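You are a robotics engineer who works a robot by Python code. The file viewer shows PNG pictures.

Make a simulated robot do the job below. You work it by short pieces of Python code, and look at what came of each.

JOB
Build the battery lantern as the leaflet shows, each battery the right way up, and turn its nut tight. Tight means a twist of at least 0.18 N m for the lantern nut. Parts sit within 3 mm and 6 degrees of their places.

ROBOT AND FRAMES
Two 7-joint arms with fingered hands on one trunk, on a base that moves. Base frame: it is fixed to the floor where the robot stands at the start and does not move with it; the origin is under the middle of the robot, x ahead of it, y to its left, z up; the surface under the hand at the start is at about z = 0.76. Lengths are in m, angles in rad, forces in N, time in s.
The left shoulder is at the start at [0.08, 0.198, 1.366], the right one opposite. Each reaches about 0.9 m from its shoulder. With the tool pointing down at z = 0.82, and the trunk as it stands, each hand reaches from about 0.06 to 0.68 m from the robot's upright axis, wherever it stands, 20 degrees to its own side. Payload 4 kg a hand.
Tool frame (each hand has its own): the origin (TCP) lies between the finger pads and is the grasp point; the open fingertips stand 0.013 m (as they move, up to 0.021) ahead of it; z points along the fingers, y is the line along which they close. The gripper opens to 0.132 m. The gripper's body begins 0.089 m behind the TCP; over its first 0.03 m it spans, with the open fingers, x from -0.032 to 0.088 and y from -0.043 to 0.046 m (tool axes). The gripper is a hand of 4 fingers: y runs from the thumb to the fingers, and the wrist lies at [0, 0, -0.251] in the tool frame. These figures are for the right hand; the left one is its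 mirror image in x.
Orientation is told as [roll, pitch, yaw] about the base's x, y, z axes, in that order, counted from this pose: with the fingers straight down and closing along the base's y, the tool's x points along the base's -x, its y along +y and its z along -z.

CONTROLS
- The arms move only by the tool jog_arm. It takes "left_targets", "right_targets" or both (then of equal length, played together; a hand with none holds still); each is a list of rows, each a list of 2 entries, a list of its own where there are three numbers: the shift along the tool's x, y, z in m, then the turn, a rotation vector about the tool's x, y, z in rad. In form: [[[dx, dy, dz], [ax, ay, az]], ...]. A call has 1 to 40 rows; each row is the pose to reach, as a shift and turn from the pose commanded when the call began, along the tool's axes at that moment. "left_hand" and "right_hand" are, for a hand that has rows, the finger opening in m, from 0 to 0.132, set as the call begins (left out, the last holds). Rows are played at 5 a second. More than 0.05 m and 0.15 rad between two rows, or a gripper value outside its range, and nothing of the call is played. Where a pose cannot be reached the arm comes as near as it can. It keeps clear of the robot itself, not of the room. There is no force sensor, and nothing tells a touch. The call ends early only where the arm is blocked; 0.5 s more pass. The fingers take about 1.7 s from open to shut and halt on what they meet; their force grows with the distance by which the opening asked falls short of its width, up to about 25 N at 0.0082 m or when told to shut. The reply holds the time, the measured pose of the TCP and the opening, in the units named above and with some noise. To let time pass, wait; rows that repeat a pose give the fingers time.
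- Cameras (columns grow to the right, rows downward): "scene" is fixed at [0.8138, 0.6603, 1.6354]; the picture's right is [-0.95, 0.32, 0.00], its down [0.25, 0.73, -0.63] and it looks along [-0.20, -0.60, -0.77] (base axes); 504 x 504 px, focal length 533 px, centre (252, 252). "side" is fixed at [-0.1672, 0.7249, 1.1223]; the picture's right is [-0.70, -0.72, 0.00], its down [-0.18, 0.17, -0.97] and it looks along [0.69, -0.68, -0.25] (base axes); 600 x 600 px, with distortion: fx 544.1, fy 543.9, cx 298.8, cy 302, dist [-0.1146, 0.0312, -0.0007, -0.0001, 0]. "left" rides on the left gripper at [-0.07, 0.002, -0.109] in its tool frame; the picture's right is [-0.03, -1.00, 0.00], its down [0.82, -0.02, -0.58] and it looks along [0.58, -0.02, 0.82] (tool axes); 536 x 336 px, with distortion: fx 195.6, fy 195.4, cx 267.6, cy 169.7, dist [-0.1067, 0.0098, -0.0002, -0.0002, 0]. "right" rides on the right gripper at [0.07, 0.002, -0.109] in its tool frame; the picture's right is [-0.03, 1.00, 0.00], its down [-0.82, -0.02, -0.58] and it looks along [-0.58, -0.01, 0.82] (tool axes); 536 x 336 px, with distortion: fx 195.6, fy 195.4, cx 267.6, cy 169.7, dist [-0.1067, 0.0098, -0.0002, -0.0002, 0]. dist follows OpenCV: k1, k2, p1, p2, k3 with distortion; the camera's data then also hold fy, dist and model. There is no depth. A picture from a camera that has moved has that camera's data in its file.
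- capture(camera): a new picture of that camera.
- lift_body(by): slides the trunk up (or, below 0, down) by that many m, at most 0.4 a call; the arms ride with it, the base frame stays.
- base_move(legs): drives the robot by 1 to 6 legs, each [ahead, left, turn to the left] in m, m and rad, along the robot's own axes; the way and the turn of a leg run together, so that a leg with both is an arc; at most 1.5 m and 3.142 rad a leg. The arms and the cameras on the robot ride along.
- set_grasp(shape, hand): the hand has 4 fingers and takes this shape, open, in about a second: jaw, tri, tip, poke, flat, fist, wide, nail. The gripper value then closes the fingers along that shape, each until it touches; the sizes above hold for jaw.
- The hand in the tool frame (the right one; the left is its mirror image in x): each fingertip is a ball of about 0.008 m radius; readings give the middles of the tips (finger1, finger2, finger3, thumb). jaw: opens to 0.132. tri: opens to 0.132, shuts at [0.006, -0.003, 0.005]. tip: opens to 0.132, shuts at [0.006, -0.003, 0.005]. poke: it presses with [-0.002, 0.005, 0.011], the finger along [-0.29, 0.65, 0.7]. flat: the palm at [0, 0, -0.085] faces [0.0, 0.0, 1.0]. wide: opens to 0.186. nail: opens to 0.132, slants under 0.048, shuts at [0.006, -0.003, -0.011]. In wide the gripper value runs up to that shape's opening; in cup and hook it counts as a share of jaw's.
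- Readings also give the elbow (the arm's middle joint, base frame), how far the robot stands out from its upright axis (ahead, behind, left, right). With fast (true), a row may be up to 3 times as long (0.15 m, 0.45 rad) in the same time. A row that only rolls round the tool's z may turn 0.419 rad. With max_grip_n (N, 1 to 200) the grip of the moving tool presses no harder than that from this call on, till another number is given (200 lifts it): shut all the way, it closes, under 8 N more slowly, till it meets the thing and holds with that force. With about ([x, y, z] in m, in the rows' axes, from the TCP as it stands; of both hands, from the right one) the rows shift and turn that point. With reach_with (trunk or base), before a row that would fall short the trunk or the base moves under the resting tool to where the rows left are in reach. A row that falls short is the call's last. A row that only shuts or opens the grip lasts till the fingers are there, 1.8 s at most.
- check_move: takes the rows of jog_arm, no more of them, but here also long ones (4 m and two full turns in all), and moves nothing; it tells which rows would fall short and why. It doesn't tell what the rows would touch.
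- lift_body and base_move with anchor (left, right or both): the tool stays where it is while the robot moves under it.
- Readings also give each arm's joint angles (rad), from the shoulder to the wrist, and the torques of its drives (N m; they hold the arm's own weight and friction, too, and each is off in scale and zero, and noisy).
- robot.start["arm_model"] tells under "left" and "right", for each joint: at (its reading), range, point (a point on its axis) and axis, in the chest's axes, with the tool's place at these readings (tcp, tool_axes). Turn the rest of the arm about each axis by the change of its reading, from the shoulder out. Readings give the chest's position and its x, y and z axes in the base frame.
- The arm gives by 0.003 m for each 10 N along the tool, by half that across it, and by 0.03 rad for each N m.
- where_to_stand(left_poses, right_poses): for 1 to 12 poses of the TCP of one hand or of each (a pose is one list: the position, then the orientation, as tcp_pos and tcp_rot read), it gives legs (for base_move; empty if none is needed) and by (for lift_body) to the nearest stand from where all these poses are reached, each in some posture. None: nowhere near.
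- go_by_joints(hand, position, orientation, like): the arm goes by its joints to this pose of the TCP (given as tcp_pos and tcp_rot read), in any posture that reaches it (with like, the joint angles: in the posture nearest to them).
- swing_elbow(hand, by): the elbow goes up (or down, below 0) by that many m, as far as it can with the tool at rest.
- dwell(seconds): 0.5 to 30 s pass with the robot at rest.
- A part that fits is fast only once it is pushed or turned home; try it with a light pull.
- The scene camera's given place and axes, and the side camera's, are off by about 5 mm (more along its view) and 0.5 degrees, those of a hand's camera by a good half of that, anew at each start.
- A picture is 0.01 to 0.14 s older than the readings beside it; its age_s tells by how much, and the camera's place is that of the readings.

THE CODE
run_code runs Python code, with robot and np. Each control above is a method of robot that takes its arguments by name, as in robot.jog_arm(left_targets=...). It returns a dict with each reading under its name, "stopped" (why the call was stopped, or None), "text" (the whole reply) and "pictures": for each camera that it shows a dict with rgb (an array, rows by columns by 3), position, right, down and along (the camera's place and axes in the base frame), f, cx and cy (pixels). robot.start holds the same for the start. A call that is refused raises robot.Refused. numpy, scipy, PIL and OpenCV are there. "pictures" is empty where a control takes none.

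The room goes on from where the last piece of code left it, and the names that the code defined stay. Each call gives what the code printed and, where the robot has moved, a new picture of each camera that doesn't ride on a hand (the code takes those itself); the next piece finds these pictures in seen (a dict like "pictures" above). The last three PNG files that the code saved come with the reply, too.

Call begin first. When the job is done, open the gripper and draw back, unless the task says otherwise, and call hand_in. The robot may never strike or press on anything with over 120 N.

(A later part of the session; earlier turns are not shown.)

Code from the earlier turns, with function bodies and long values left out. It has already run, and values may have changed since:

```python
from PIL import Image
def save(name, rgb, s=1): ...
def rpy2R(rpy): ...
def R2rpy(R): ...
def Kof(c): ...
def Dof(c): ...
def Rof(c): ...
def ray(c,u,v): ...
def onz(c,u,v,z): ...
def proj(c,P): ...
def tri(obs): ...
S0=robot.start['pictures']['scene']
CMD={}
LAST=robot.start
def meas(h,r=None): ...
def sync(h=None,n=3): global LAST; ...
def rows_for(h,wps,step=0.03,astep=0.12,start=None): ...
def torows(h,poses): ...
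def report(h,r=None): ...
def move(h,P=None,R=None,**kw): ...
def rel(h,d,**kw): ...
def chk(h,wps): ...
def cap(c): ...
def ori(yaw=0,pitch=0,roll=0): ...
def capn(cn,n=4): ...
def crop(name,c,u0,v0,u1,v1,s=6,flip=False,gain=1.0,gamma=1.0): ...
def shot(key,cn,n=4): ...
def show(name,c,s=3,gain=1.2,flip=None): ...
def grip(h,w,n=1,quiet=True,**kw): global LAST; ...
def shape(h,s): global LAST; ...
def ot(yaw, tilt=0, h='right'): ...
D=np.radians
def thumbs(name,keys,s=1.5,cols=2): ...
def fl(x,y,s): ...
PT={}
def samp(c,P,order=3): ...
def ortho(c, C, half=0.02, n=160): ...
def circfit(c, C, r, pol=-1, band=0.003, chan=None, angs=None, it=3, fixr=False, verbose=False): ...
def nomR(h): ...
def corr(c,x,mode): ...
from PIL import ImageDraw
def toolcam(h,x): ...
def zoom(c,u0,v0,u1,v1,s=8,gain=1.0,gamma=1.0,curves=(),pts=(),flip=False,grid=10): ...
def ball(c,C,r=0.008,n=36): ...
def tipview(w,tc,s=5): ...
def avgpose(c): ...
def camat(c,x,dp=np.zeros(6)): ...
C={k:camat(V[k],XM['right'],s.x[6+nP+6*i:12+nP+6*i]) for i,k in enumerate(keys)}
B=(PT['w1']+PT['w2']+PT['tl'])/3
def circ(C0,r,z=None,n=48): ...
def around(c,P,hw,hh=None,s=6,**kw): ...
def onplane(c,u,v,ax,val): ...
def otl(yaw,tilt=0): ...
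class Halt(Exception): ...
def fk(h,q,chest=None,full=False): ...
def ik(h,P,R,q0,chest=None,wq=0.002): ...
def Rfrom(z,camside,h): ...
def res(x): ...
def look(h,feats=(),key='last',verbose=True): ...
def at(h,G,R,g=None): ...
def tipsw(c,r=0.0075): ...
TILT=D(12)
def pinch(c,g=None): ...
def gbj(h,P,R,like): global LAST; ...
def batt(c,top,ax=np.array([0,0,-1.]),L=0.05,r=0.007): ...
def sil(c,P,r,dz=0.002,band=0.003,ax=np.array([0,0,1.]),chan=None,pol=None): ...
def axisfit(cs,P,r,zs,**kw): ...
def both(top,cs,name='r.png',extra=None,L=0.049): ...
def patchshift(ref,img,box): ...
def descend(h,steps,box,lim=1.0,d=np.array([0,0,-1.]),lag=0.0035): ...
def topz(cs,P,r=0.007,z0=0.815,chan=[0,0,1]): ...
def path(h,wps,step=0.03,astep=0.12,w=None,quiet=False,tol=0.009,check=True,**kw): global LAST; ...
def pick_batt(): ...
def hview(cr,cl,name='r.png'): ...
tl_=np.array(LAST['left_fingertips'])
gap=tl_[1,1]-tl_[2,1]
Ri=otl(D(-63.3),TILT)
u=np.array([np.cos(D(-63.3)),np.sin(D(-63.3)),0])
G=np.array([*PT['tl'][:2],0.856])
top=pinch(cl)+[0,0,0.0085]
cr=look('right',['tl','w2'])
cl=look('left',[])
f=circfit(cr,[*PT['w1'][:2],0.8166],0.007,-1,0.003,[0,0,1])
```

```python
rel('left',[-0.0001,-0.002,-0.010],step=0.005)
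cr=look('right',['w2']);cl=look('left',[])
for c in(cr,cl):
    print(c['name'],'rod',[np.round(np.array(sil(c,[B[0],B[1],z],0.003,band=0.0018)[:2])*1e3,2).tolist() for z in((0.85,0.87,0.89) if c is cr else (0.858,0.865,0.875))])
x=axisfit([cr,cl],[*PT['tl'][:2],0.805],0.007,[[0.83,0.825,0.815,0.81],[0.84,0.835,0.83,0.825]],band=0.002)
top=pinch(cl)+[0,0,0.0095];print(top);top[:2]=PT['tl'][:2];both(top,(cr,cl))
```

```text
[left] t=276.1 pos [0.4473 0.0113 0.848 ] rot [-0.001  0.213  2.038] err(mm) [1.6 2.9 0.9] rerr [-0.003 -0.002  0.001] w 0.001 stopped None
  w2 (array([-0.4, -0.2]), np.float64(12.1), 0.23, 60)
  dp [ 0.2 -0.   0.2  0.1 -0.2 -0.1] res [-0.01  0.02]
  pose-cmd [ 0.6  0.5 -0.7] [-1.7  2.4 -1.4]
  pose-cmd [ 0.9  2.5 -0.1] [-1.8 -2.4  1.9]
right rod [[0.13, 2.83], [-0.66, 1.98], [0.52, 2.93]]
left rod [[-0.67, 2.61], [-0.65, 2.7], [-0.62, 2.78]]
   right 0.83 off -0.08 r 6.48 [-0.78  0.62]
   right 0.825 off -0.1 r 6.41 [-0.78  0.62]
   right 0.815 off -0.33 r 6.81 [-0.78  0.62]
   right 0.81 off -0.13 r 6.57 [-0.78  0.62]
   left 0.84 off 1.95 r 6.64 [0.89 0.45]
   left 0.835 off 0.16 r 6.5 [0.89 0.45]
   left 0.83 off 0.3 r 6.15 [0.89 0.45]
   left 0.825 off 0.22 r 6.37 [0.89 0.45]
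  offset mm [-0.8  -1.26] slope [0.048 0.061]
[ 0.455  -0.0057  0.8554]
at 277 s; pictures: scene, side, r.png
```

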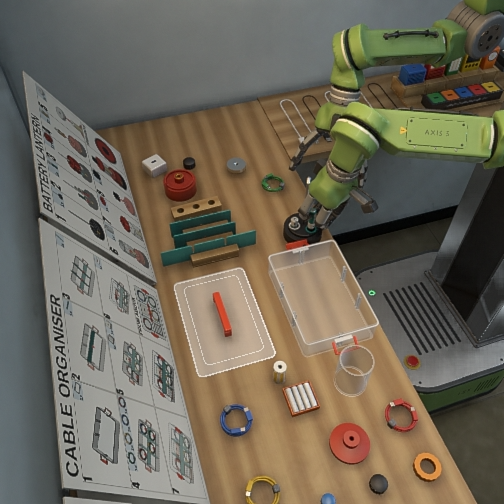

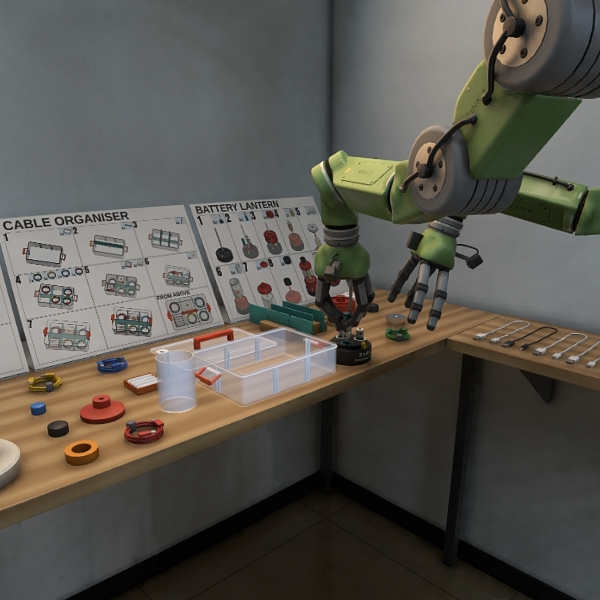

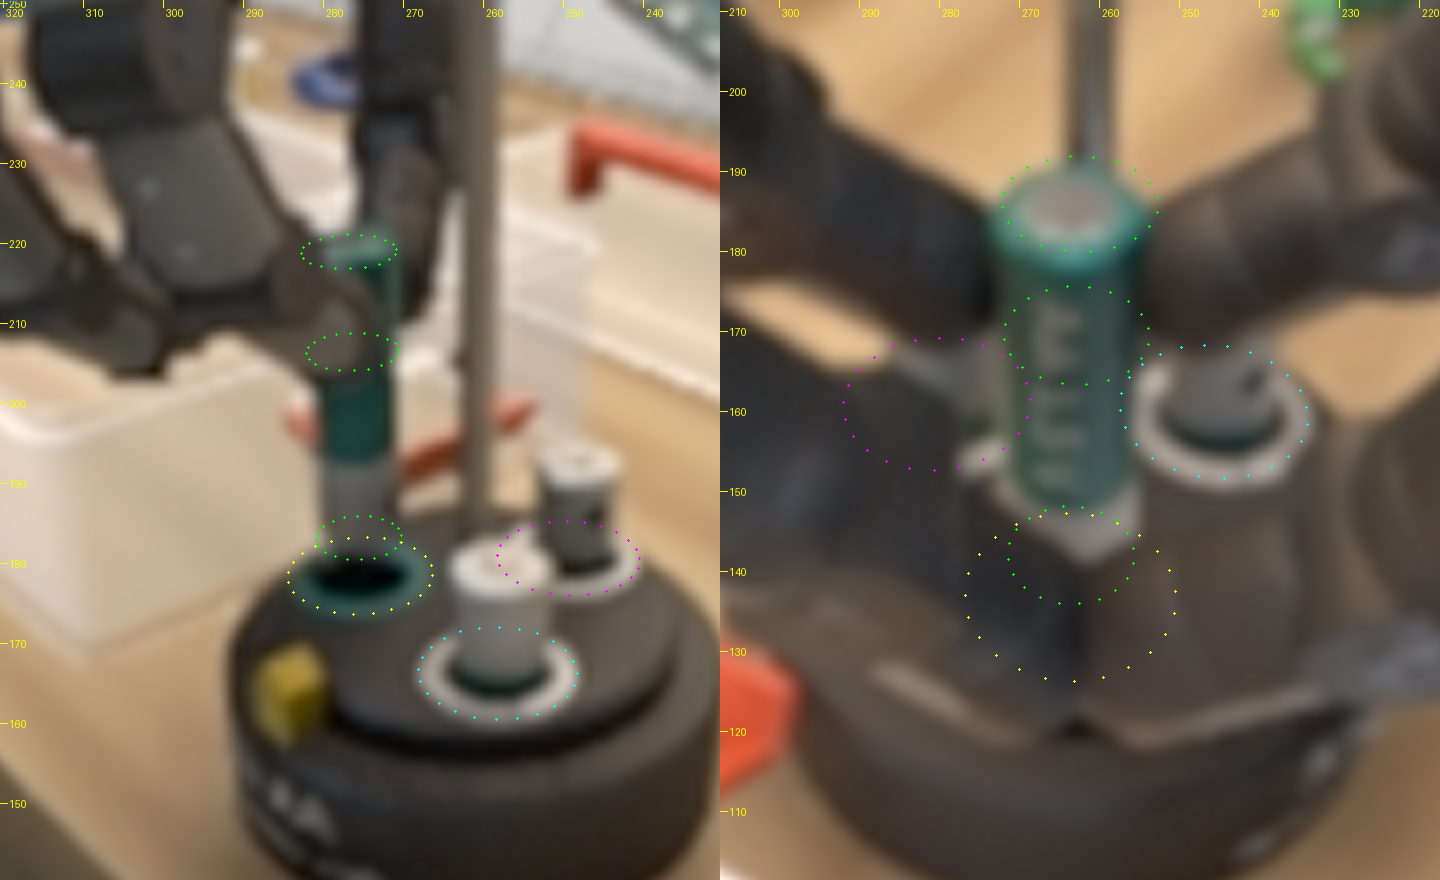

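```python
rel('left',[-0.0005,-0.0002,0],quiet=True)
ok=descend('left',[0.004,0.003,0.004,0.006,0.006,0.006,0.005,0.003],(255,177,273,190))
cr=look('right',['w2']);cl=look('left',[])
top=pinch(cl)+[0,0,0.009];print(top);top[:2]=PT['tl'][:2];both(top,(cr,cl))
```

```text
z 0.8431 lag [-1.5  0.1  0.3] shift [0. 0.] 1.0 dtq [ 0.2  0.4 -0.1  0.   0.   0.1]
z 0.8401 lag [-0.6 -1.3  1.3] shift [0. 0.] 1.0 dtq [ 0.5 -0.3 -0.2  0.   0.1  0. ]
z 0.8361 lag [-1.6 -0.8 -0.4] shift [0. 0.] 1.0 dtq [-0.1  0.3 -0.4 -0.1  0.   0. ]
z 0.8301 lag [-0.6 -0.3  0.8] shift [0. 0.] 0.99 dtq [ 0.2  0.5 -0.4 -0.3  0.   0.1]
z 0.8241 lag [-1.6 -1.6  0.1] shift [-0.25  0.25] 0.95 dtq [ 0.2  1.2 -0.6 -0.4  0.   0.1]
z 0.8181 lag [-1.3 -0.8  0.6] shift [ 0.25 -0.5 ] 0.94 dtq [ 0.3  1.1 -0.6 -0.3  0.   0.1]
z 0.8131 lag [-2.9 -0.7  0.2] shift [ 0.   -0.25] 0.98 dtq [ 0.3  1.2 -0.7 -0.4  0.   0.1]
z 0.8101 lag [-1.7 -0.4  0.3] shift [-0.25  0.  ] 0.98 dtq [-0.2  0.8 -0.9 -0.4  0.   0. ]
  w2 (array([-0.3, -0.1]), np.float64(12.2), 0.25, 57)
  dp [ 0.2 -0.   0.1  0.1 -0.2 -0.1] res [-0.01  0.02]
  pose-cmd [ 0.6  0.5 -0.8] [-1.7  2.5 -1.4]
  pose-cmd [ 0.4  1.2 -0.1] [-2.8 -2.6  1.2]
[ 0.4539 -0.0072  0.8179]
at 285 s; pictures: scene, side, r.png
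```

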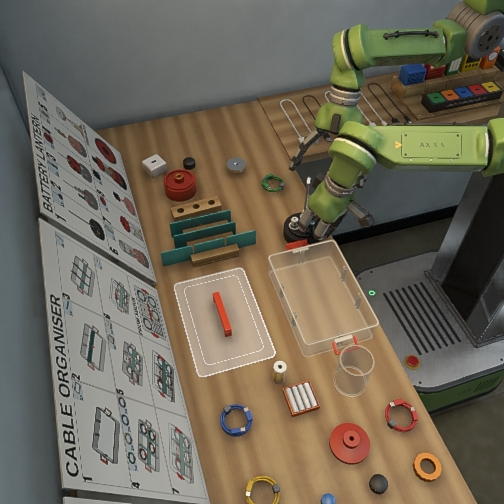

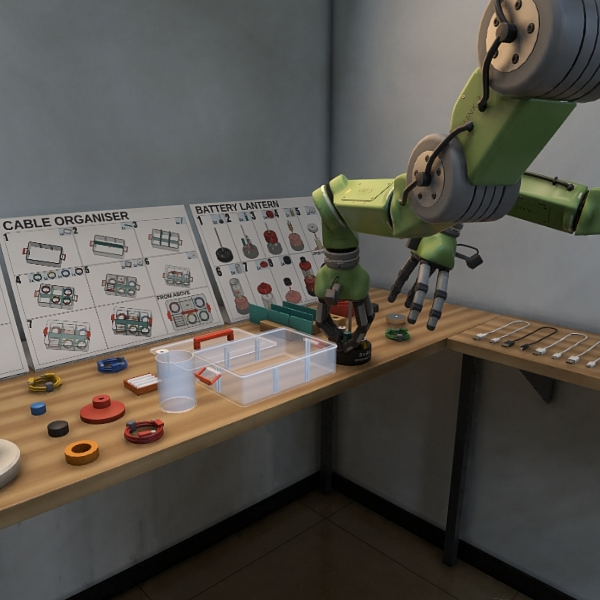

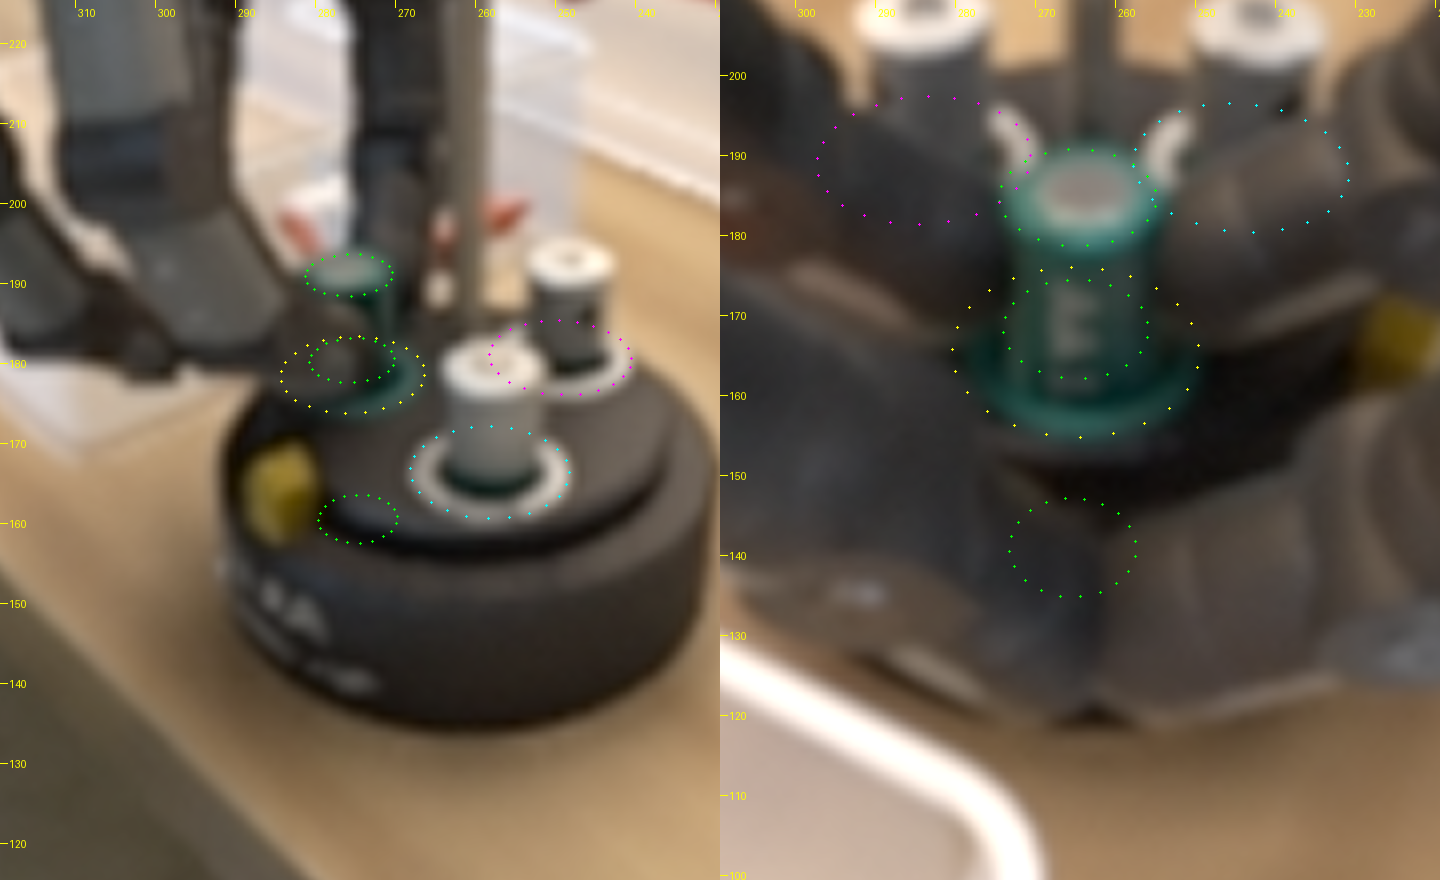

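```python
grip('left',0.019,n=3,quiet=False)
rel('left',[0,0,0.028],step=0.006)
rel('left',-0.06*u+[0,0,0.02],step=0.015);grip('left',0.132)
cr=look('right',['w2']);cl=look('left',[])
for n,ch in(('w1',[0,0,1]),('w2',[0,0,1]),('tl',[0,1,1])):
    T,e=topz((cr,cl),PT[n],z0=0.817,chan=ch);print(n,T,e)
save('r.png',np.hstack([around(c,B+[0,0,0.005],45,45,8,gain=1.3,gamma=0.75) for c in(cr,cl)]))
move('left',[0.45,0.14,0.93],otl(D(-75),0.3))
path('right',[([0.46,-0.2,0.90],ot(D(55),0.3)),([0.62,-0.31,0.87],ot(D(60),0.3))])
print(LAST['right_joint angles'])
c=look('right',['hub']);C['h1']=c
show('r2.png',c)
```

```text
left w 0.0194 [[-0.0177, 0.0166, 0.0049], [0.0179, 0.0171, 0.0044], [0.0177, -0.0169, 0.0055], [-0.0176, -0.0187, 0.0059]] None
[left] t=288.3 pos [0.446  0.0098 0.8374] rot [-0.003  0.213  2.038] err(mm) [ 0.8  1.6 -0.7] rerr [-0.002 -0.004  0.002] w 0.0195 stopped None
[left] t=289.8 pos [0.4198 0.0637 0.8583] rot [-0.003  0.216  2.038] err(mm) [1.6 1.9 0.2] rerr [-0.005 -0.006  0.002] w 0.0195 stopped None
  w2 (array([-0.6, -0.5]), np.float64(12.0), 0.24, 58)
  dp [ 0.2  0.1  0.3  0.2 -0.3 -0. ] res [-0.    0.04]
  pose-cmd [ 0.5  0.8 -0.6] [-2.2  1.5 -1.7]
  pose-cmd [ 1.6  1.5 -0.7] [-3.9 -3.1  1.7]
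   right [ 0.4857 -0.0247  0.817 ] 6.9 0.21
   left [ 0.4847 -0.0267  0.817 ] 7.4 0.18
w1 [ 0.4843 -0.0259  0.8178] [0.00016773763635848814, 0.00016773763635861906]
   right [ 0.4532 -0.0402  0.817 ] 7.3 0.25
   left [ 0.4532 -0.0419  0.817 ] 7.3 0.23
w2 [ 0.4527 -0.0409  0.8177] [0.0001462840177162566, 0.00014628401771633816]
   right [ 0.4556 -0.0052  0.817 ] 5.4 0.21
   left [ 0.4541 -0.0059  0.817 ] 5.4 0.22
tl [ 0.4545 -0.006   0.8173] [0.0005102336537391993, 0.0005102336537394045]
[left] t=293.9 pos [0.4496 0.1416 0.9313] rot [-0.005  0.308  1.834] err(mm) [-0.4  1.6  1.3] rerr [-0.006 -0.007  0.003] w 0.1314 stopped None
[right] t=297.0 pos [ 0.6196 -0.3109  0.868 ] rot [ 0.002 -0.297  1.047] err(mm) [-0.4 -0.9 -2. ] rerr [-0.002  0.003  0.   ] w 0.1299 stopped None
[0.34, 0.576, 0.108, 0.902, 0.881, -1.857, -2.372]
  hub (array([ 1. , -0.7]), np.float64(10.2), 0.34, 60)
  pose-cmd [-0.5 -0.7 -2.1] [-0.7  2.8  0.8]
at 298 s; pictures: scene, side, r.png, r2.png
```

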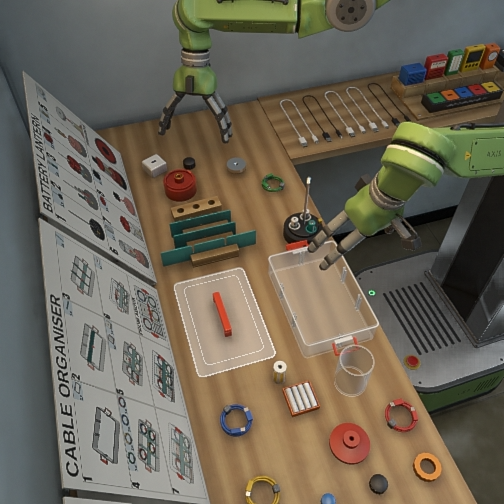

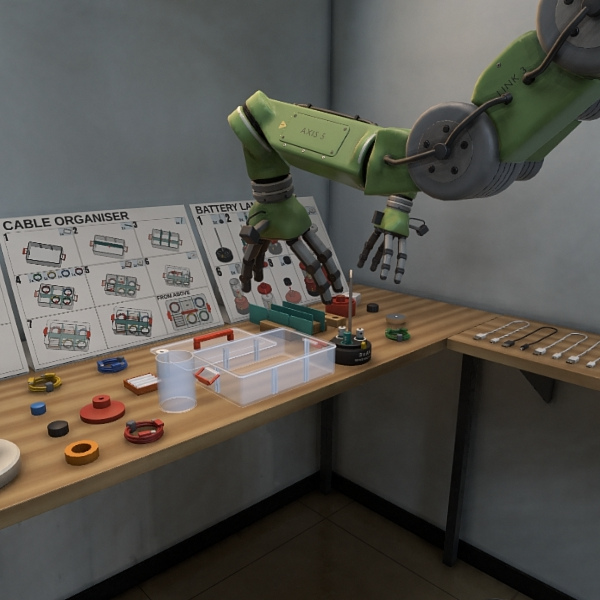

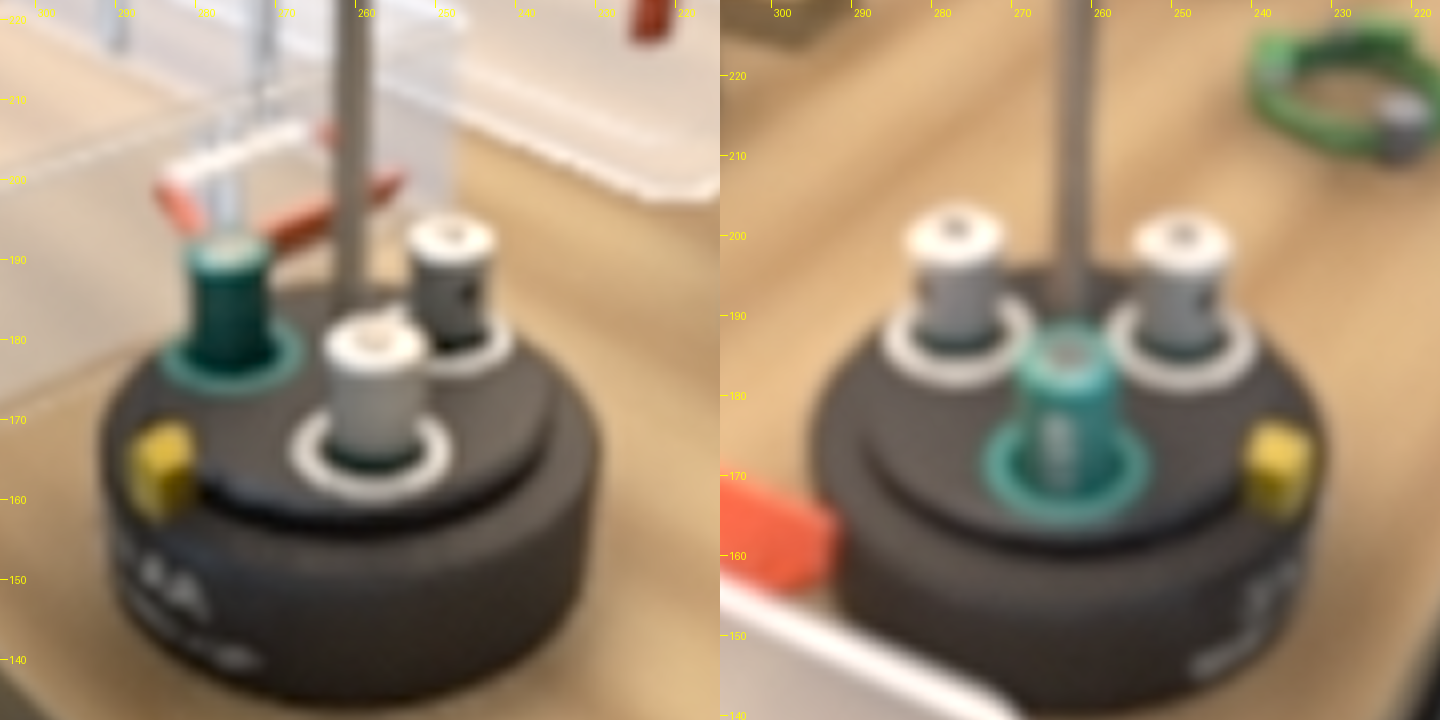

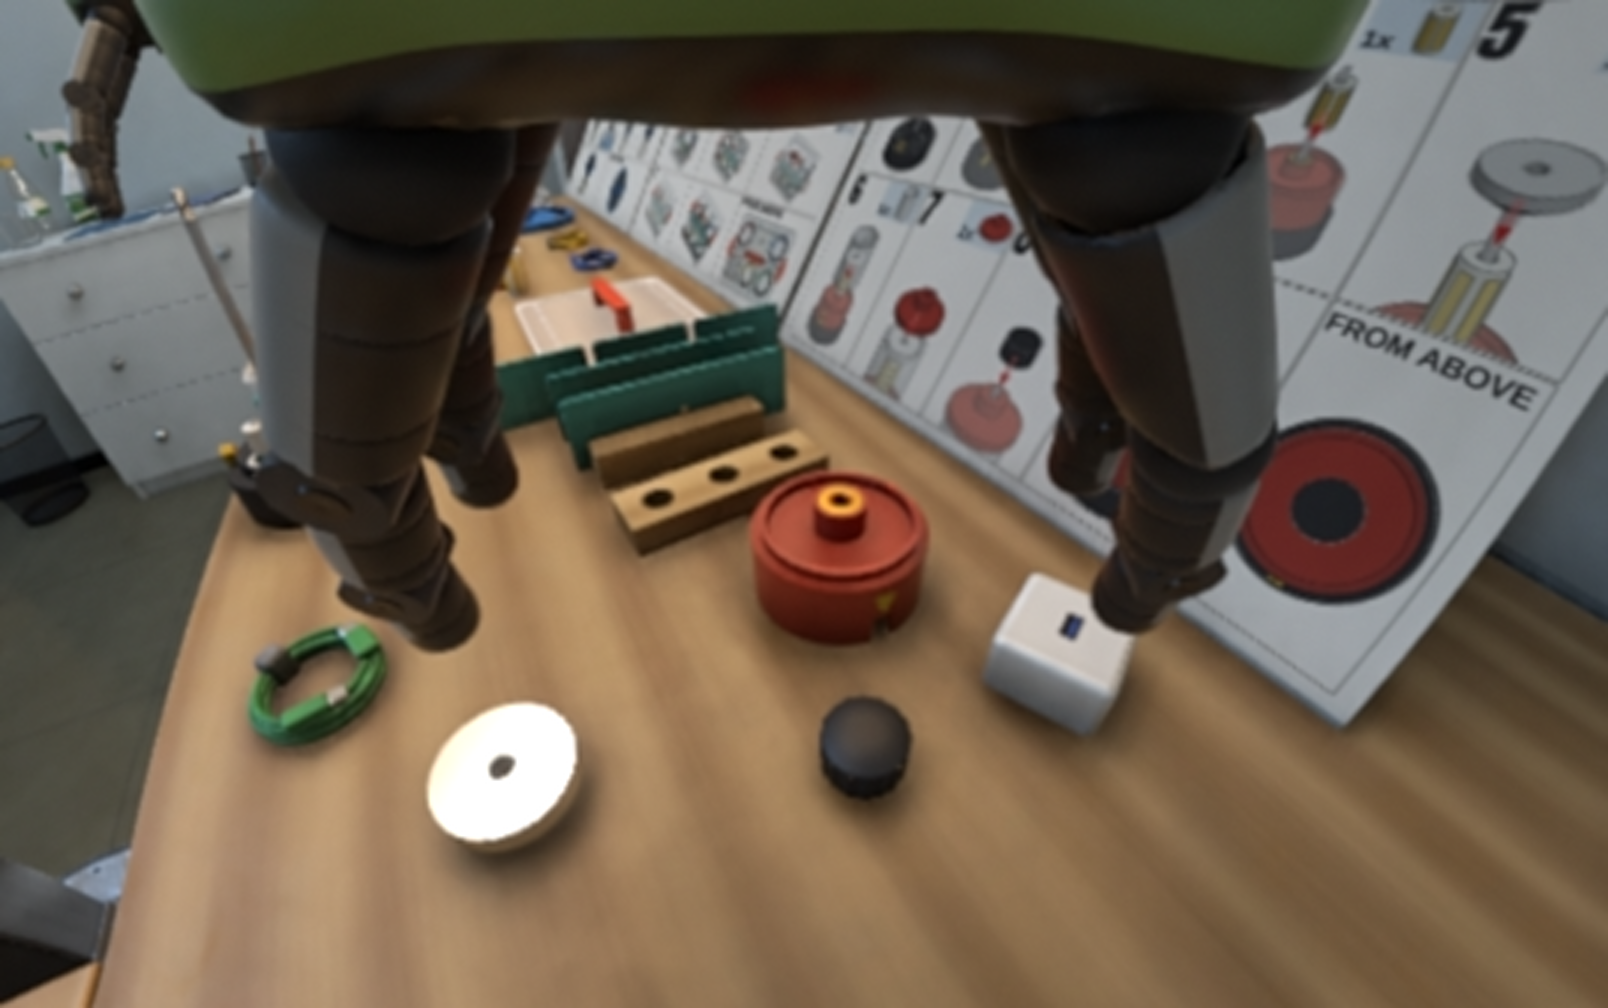

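```python
def unwrap(c,Cc,r,a0,a1,z0,z1,ppm=10000,gain=1.6,gamma=0.7):
    a=np.radians(np.linspace(a0,a1,int(np.radians(a1-a0)*r*ppm)));z=np.linspace(z1,z0,int((z1-z0)*ppm))
    A,Z=np.meshgrid(a,z);im=samp(c,np.stack([Cc[0]+r*np.cos(A),Cc[1]+r*np.sin(A),Z],-1))
    I=Image.fromarray((255*np.clip(im*gain/255,0,1)**gamma).astype(np.uint8));d=ImageDraw.Draw(I)
    for t in range(int(np.ceil(a0/10))*10,int(a1)+1,10):
        x=(t-a0)/(a1-a0)*(len(a)-1);d.line([(x,0),(x,10)],fill=(0,255,0));d.text((x+2,10),str(t),fill=(0,255,0))
    for zz in np.arange(np.ceil(z0*200)/200,z1,0.005):
        y=(z1-zz)/(z1-z0)*(len(z)-1);d.line([(0,y),(10,y)],fill=(0,255,0));d.text((12,y-5),'%.3f'%zz,fill=(0,255,0))
    return np.array(I)
c=C['h1'];H=PT['hub']
for z in(0.77,0.78,0.786): print('hous',z,sil(c,[H[0],H[1],z],0.0365,band=0.003,chan=[1,-1,0])[:2],sil(C['a1'],[H[0],H[1],z],0.0365,chan=[1,-1,0])[:2])
save('r.png',np.vstack([unwrap(cc,H,0.0365,-170,-20,0.755,0.80) for cc in(c,C['a7'])]))
save('r2.png',np.hstack([unwrap(cc,B,0.0395,150,205,0.785,0.81,ppm=14000,gain=1.3) for cc in(C['a9'],cr,C['l5'])]))
N,e=tri([(C['a1'],*fl(992,655,3)),(C['h1'],*fl(866,737,3)),(C['a6'],*fl(243,414,1.5)),(C['a7'],*fl(1273-804,462,1.5))]);print(N,e)
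N[2]=0.778
for k in('a1','a6','a7','h1','a8'): print(k,circfit(C[k],[N[0],N[1],0.775],0.014,1,0.003,[1,0,0]))
save('r3.png',np.hstack([around(C[k],N-[0,0,0.008],22,22,9,gain=2,gamma=0.6,curves=[proj(C[k],circ(N,0.014,0.776,24)),proj(C[k],circ(N,0.014,0.761,24))]) for k in('a2','h1','a7','a8')]))
```

```text
hous 0.77 (np.float64(0.0006911846666004702), np.float64(0.03599720959684456)) (np.float64(-0.00034286382966472115), np.float64(0.039050446687245235))
hous 0.78 (np.float64(-0.000205069937304736), np.float64(0.037503727389466966)) (np.float64(-0.0003910912619515296), np.float64(0.038491113497372345))
hous 0.786 (np.float64(-0.0004992920092324535), np.float64(0.03799228902559233)) (np.float64(-0.0005524023506357986), np.float64(0.03824255836833802))
[ 0.64   -0.3199  0.776 ] [0.0010448853879114525, 0.0010469294175988334, 0.0013592996270911707, 0.00048774095920120177]
a1 (array([ 0.641 , -0.3205,  0.775 ]), np.float64(0.014885407599519276), 0.18445371084890513, 49)
a6 (array([ 0.6408, -0.3202,  0.775 ]), np.float64(0.015211122489027958), 0.21028987330124274, 55)
a7 (array([ 0.6406, -0.3201,  0.775 ]), np.float64(0.015056010212255087), 0.2008653425166207, 72)
h1 (array([ 0.641 , -0.3201,  0.775 ]), np.float64(0.015084830231654538), 0.21441798026651354, 57)
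a8 (array([ 0.6404, -0.3204,  0.775 ]), np.float64(0.01490442616153508), 0.15435994968094302, 49)
at 298 s; pictures: r.png, r2.png, r3.png
```

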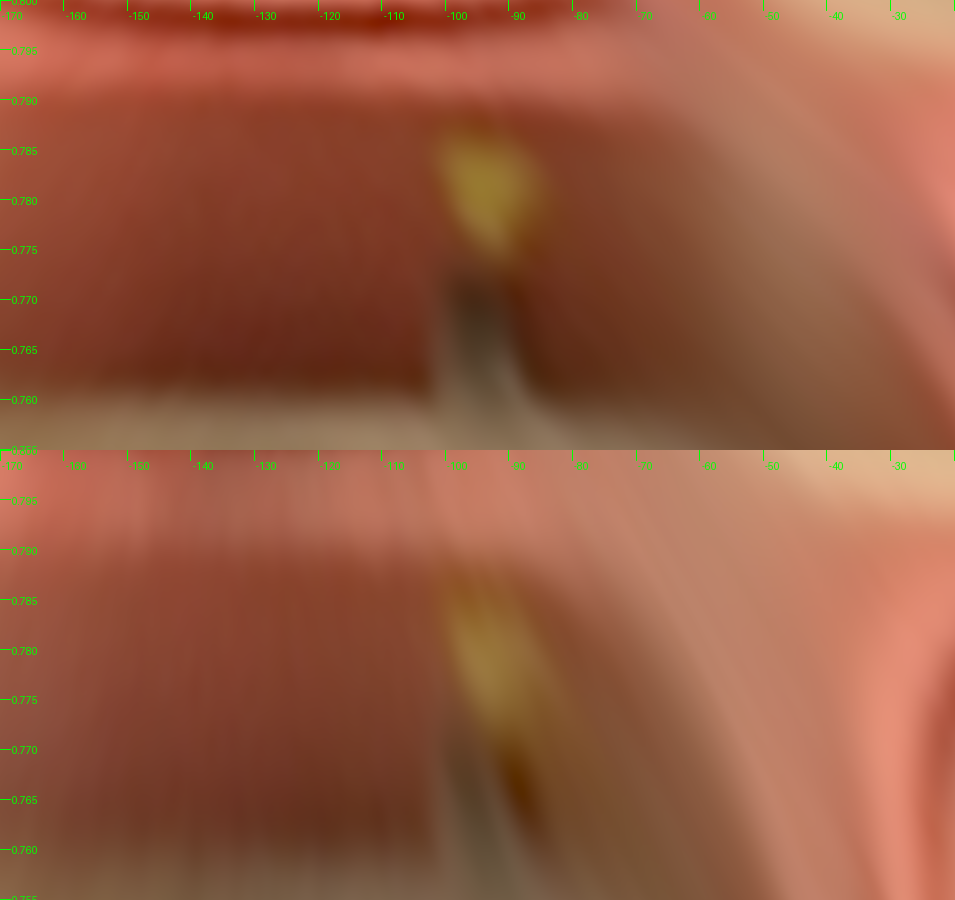

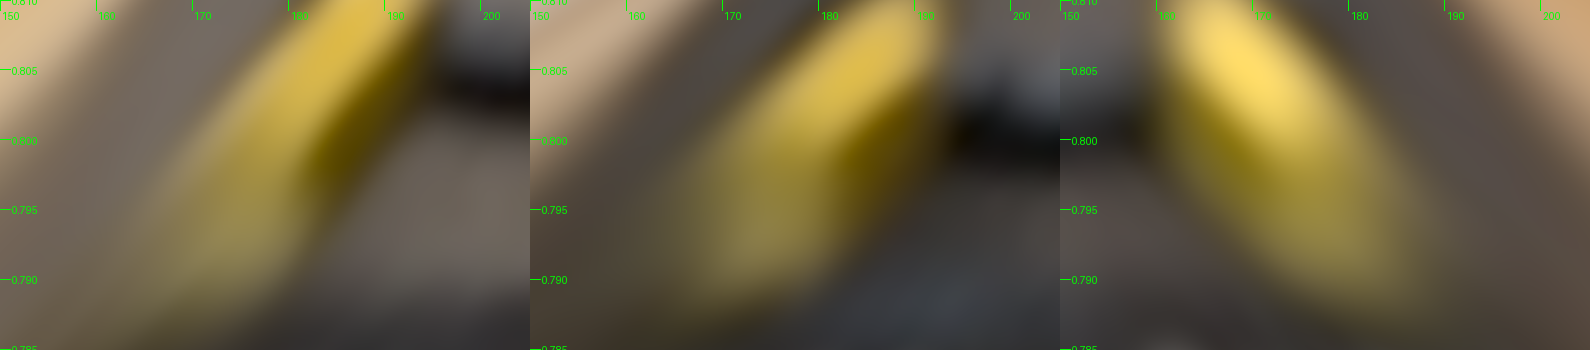

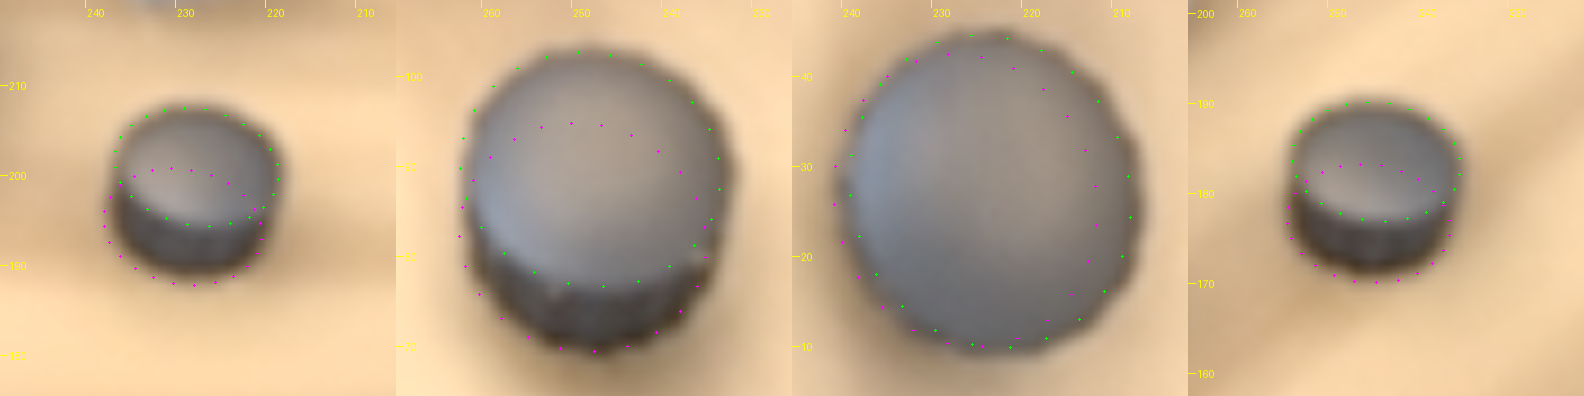

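```python
TH=D(26);GC=np.array([0,0,0.005])
Rh=ot(D(88),TH);Gh=np.array([H[0],H[1],0.7795])
for dz in(0,-0.1,-0.15,-0.2,-0.25):
    ch=np.array(LAST['chest position'])+[0,0,dz]
    q,e=ik('right',at('right',Gh,Rh,GC),Rh,LAST['right_joint angles'],ch);print(dz,q.round(2),round(e,4),fk('right',q,ch,True)[2][3].round(3))
    R2=ot(D(-2),TH)
    for z in(0.81,0.96):
        q,e=ik('right',at('right',[B[0],B[1],z],R2,GC),R2,[-0.3,-0.3,0.8,1.3,0.8,-1.9,-0.7],ch);print('    place',q.round(2),round(e,4),fk('right',q,ch,True)[2][3].round(3))
for x,y in((922,460),(1000,430),(1050,492),(970,528)): print(onz(C['a1'],*fl(x,y,3),0.789))
```

```text
0 [ 0.22  0.92 -0.21  0.49  0.78 -1.36 -3.  ] 0.0552 [ 0.347 -0.257  1.185]
    place [-0.58 -0.35  0.59  1.33  0.13 -1.42 -0.49] 0.0 [ 0.096 -0.188  1.077]
    place [-0.58 -0.46  0.88  1.56  0.38 -1.96 -0.37] 0.0 [ 0.106 -0.182  1.1  ]
-0.1 [ 0.26  1.13 -0.21  0.35  0.91 -1.58 -3.  ] 0.0188 [ 0.379 -0.275  1.143]
    place [-0.58 -0.44  0.78  1.51  0.3  -1.78 -0.42] 0.0 [ 0.098 -0.187  0.991]
    place [-0.58 -0.48  1.18  1.52  0.59 -2.32 -0.22] 0.0 [ 0.13  -0.166  1.035]
-0.15 [ 0.26  1.21 -0.21  0.33  0.97 -1.72 -2.92] 0.0064 [ 0.389 -0.279  1.119]
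    place [-0.58 -0.46  0.88  1.56  0.38 -1.96 -0.37] 0.0 [ 0.106 -0.182  0.95 ]
    place [-0.58 -0.51  1.39  1.42  0.68 -2.46 -0.14] 0.0 [ 0.141 -0.159  1.014]
-0.2 [ 0.26  1.09 -0.05  0.5   1.11 -2.   -2.7 ] 0.0001 [ 0.384 -0.278  1.058]
    place [-0.58 -0.47  1.01  1.57  0.48 -2.15 -0.3 ] 0.0 [ 0.117 -0.175  0.914]
    place [-0.58 -0.54  1.64  1.25  0.76 -2.56 -0.07] 0.0001 [ 0.149 -0.154  1.001]
-0.25 [ 0.26  1.    0.12  0.58  1.25 -2.23 -2.5 ] 0.0 [ 0.38  -0.277  1.008]
    place [-0.58 -0.48  1.18  1.52  0.59 -2.32 -0.22] 0.0 [ 0.13  -0.166  0.885]
    place [-0.59 -0.41  1.66  1.24  1.   -2.86  0.15] 0.006 [ 0.168 -0.141  0.966]
[ 0.73   -0.3012  0.789 ]
[ 0.7477 -0.3424  0.789 ]
[ 0.71   -0.3571  0.789 ]
[ 0.6921 -0.3165  0.789 ]
at 298 s; pictures: none, as the robot has not moved
```

```python
move('left',[0.52,0.25,1.16],otl(D(-10),0.8))
move('right',[0.64,-0.27,1.10],ot(D(60),0.5))
def lift(by,anchor=None):
    global LAST
    kw={'anchor':anchor} if anchor else {}
    r=robot.lift_body(by=by,**kw);LAST=r
    print([ln for ln in r['text'].split('\n') if not ln.split(':')[0] in r],r['stopped'],r['chest position'],r['trunk travel left (down, up)'])
    for h in('left','right'):
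        if anchor not in(h,'both'): CMD[h]=(CMD[h][0]+[0,0,by],CMD[h][1])
        report(h);print(r[h+'_joint angles'],r[h+'_elbow'])
lift(-0.21)
```

```text
[left] t=300.2 pos [0.5186 0.2526 1.1602] rot [-0.002  0.805  2.964] err(mm) [-1.4  2.6  0.2] rerr [ 0.    -0.005 -0.002] w 0.1314 stopped None
[right] t=302.3 pos [ 0.6425 -0.2675  1.0989] rot [ 0.    -0.496  1.046] err(mm) [ 2.5  2.5 -1.1] rerr [-0.003  0.002 -0.001] w 0.1299 stopped None
[] None [0.0026, -0.0002, 1.1777] [-0.584, 0.256]
[left] t=305.3 pos [0.5185 0.2511 0.952 ] rot [-0.003  0.807  2.964] err(mm) [-1.5  1.1  2. ] rerr [ 0.001 -0.007 -0.001] w 0.1314 stopped None
[0.319, -0.723, 1.408, 1.635, 0.967, -1.916, -1.307] [0.1028, 0.2056, 0.9458]
[right] t=305.3 pos [ 0.6415 -0.2687  0.8908] rot [ 0.002 -0.496  1.046] err(mm) [1.5 1.3 0.8] rerr [-0.003  0.004 -0.   ] w 0.1299 stopped None
[0.335, 0.497, 0.632, 0.97, 1.538, -2.532, -1.707] [0.3119, -0.2794, 0.9919]
at 305 s; pictures: scene, side
```

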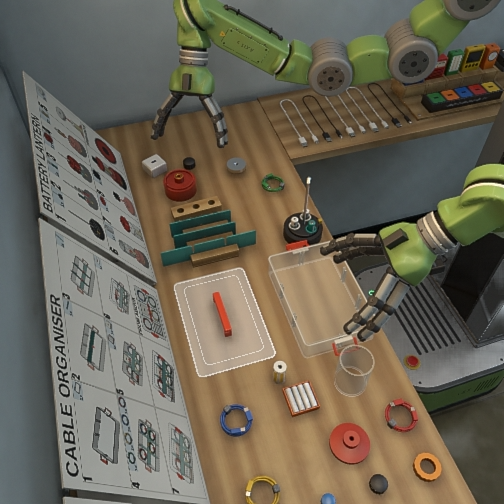

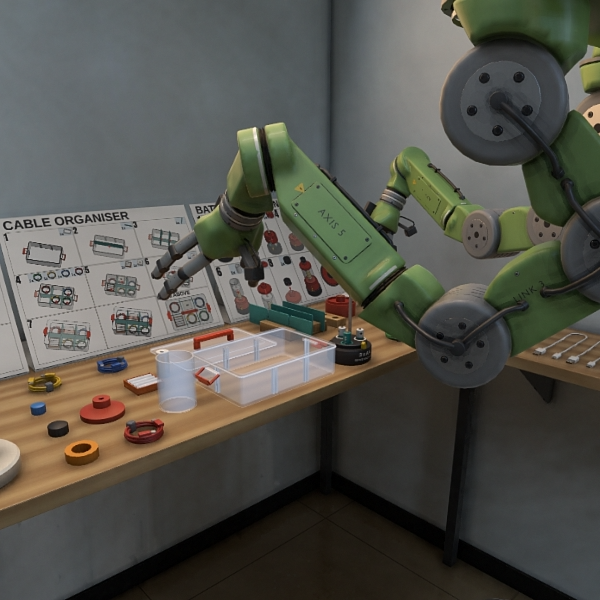

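```python
path('right',[(at('right',Gh+[0,0,0.09],Rh,GC),Rh),(at('right',Gh+[0,0,0.045],Rh,GC),Rh)],w=0.085,step=0.02)
print(LAST['right_joint angles'],LAST['chest position'])
c=look('right',['hub']);C['h2']=c
print(pinch(c,GC),Gh)
for z in(0.77,0.78,0.786): print('hous',z,sil(c,[H[0],H[1],z],0.0372,band=0.003,chan=[1,-1,0])[:2])
save('r.png',zoom(c,170,70,380,220,6,1.4,0.8,tipsw(c)+[proj(c,circ(H,0.009,n=20)),proj(c,circ(H,0.037,0.791)),proj(c,circ(H,0.037,0.761))],flip=True))
save('r2.png',unwrap(c,H,0.0372,-130,-55,0.755,0.80,ppm=16000))
```

```text
[right] t=308.1 pos [ 0.6823 -0.2463  0.8307] rot [ 0.002 -0.453  1.532] err(mm) [1.4 0.  1.7] rerr [-0.001  0.002 -0.003] w 0.0845 stopped None
[0.258, 1.042, 0.049, 0.632, 1.278, -2.271, -2.454] [0.0022, 0.0002, 1.1773]
  hub (array([ 1.5, -2.5]), np.float64(8.8), 0.44, 63)
  pose-cmd [2.  1.8 1.4] [ 1.4  2.  -1.7]
[ 0.683  -0.2424  0.8259] [ 0.681  -0.2441  0.7795]
hous 0.77 (np.float64(8.403308930148012e-05), np.float64(0.03744286223314802))
hous 0.78 (np.float64(0.001600673690733096), np.float64(0.03708714631102379))
hous 0.786 (np.float64(0.001254949930403839), np.float64(0.036843253352611335))
at 309 s; pictures: scene, side, r.png, r2.png
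```

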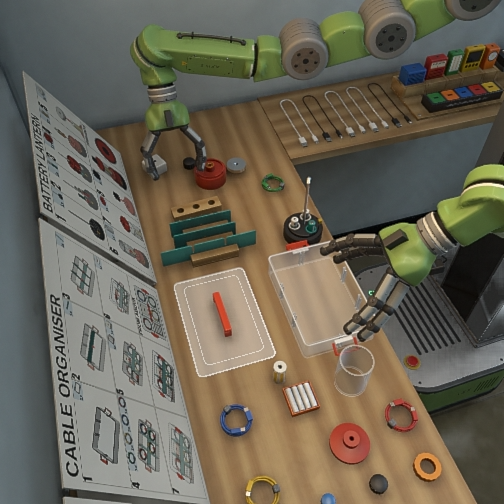

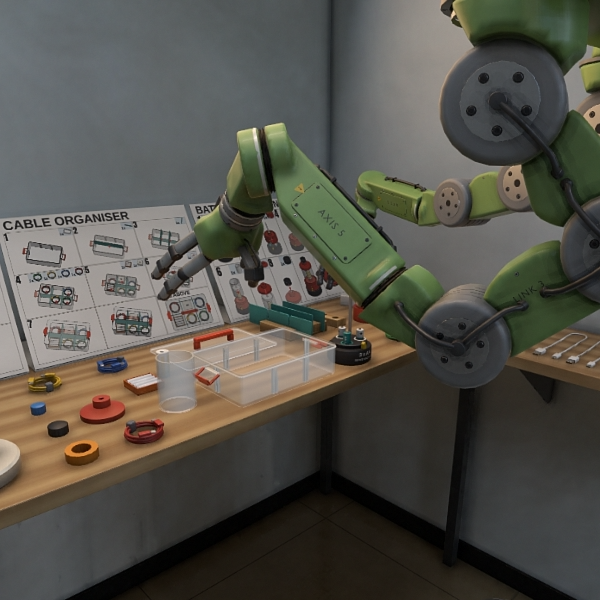

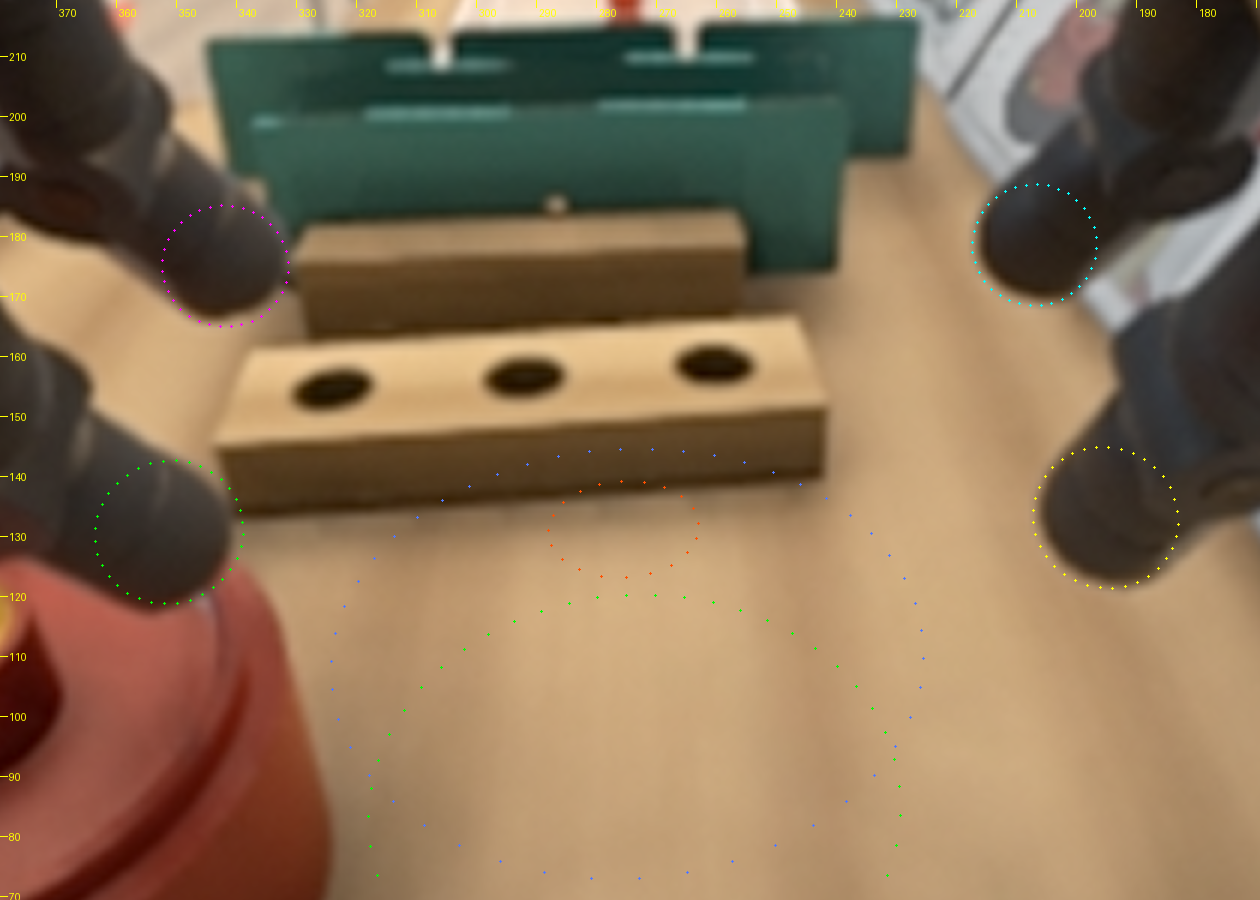

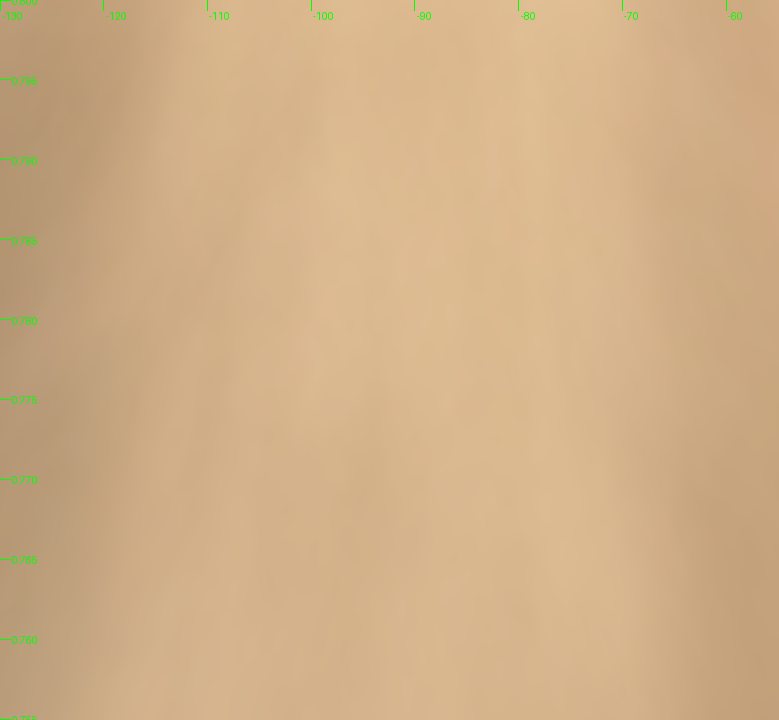

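```python
rel('right',[0,0,0.05],step=0.01)
move('right',[0.61,-0.29,0.88],Rh,step=0.015,w=0.132)
c=look('right',['refl']);C['h3']=c
show('r.png',c)
sc=capn('scene',4);a=np.asarray(S0['rgb'],float);df=np.abs(sc['rgb']-a).max(2)
save('r2.png',np.hstack([np.clip(sc['rgb'],0,255),np.repeat(np.clip(df*3,0,255)[:,:,None],3,2)]),1.6)
```

```text
[right] t=310.0 pos [ 0.6817 -0.2438  0.8811] rot [ 0.003 -0.453  1.534] err(mm) [0.8 2.5 2.1] rerr [-0.001  0.003 -0.001] w 0.0845 stopped None
[right] t=311.7 pos [ 0.6102 -0.2881  0.8803] rot [ 0.001 -0.453  1.534] err(mm) [0.2 1.9 0.3] rerr [-0.001  0.001 -0.001] w 0.1318 stopped None
  refl (array([ 0.5, -0.7]), np.float64(23.2), 0.08, 72)
  dp [-0.3  0.3  0.3  0.3  0.4 -0.1] res [0.02 0.04]
  pose-cmd [1.1 2.4 0.5] [ 1.4  1.5 -2.3]
at 312 s; pictures: scene, side, r.png, r2.png
```

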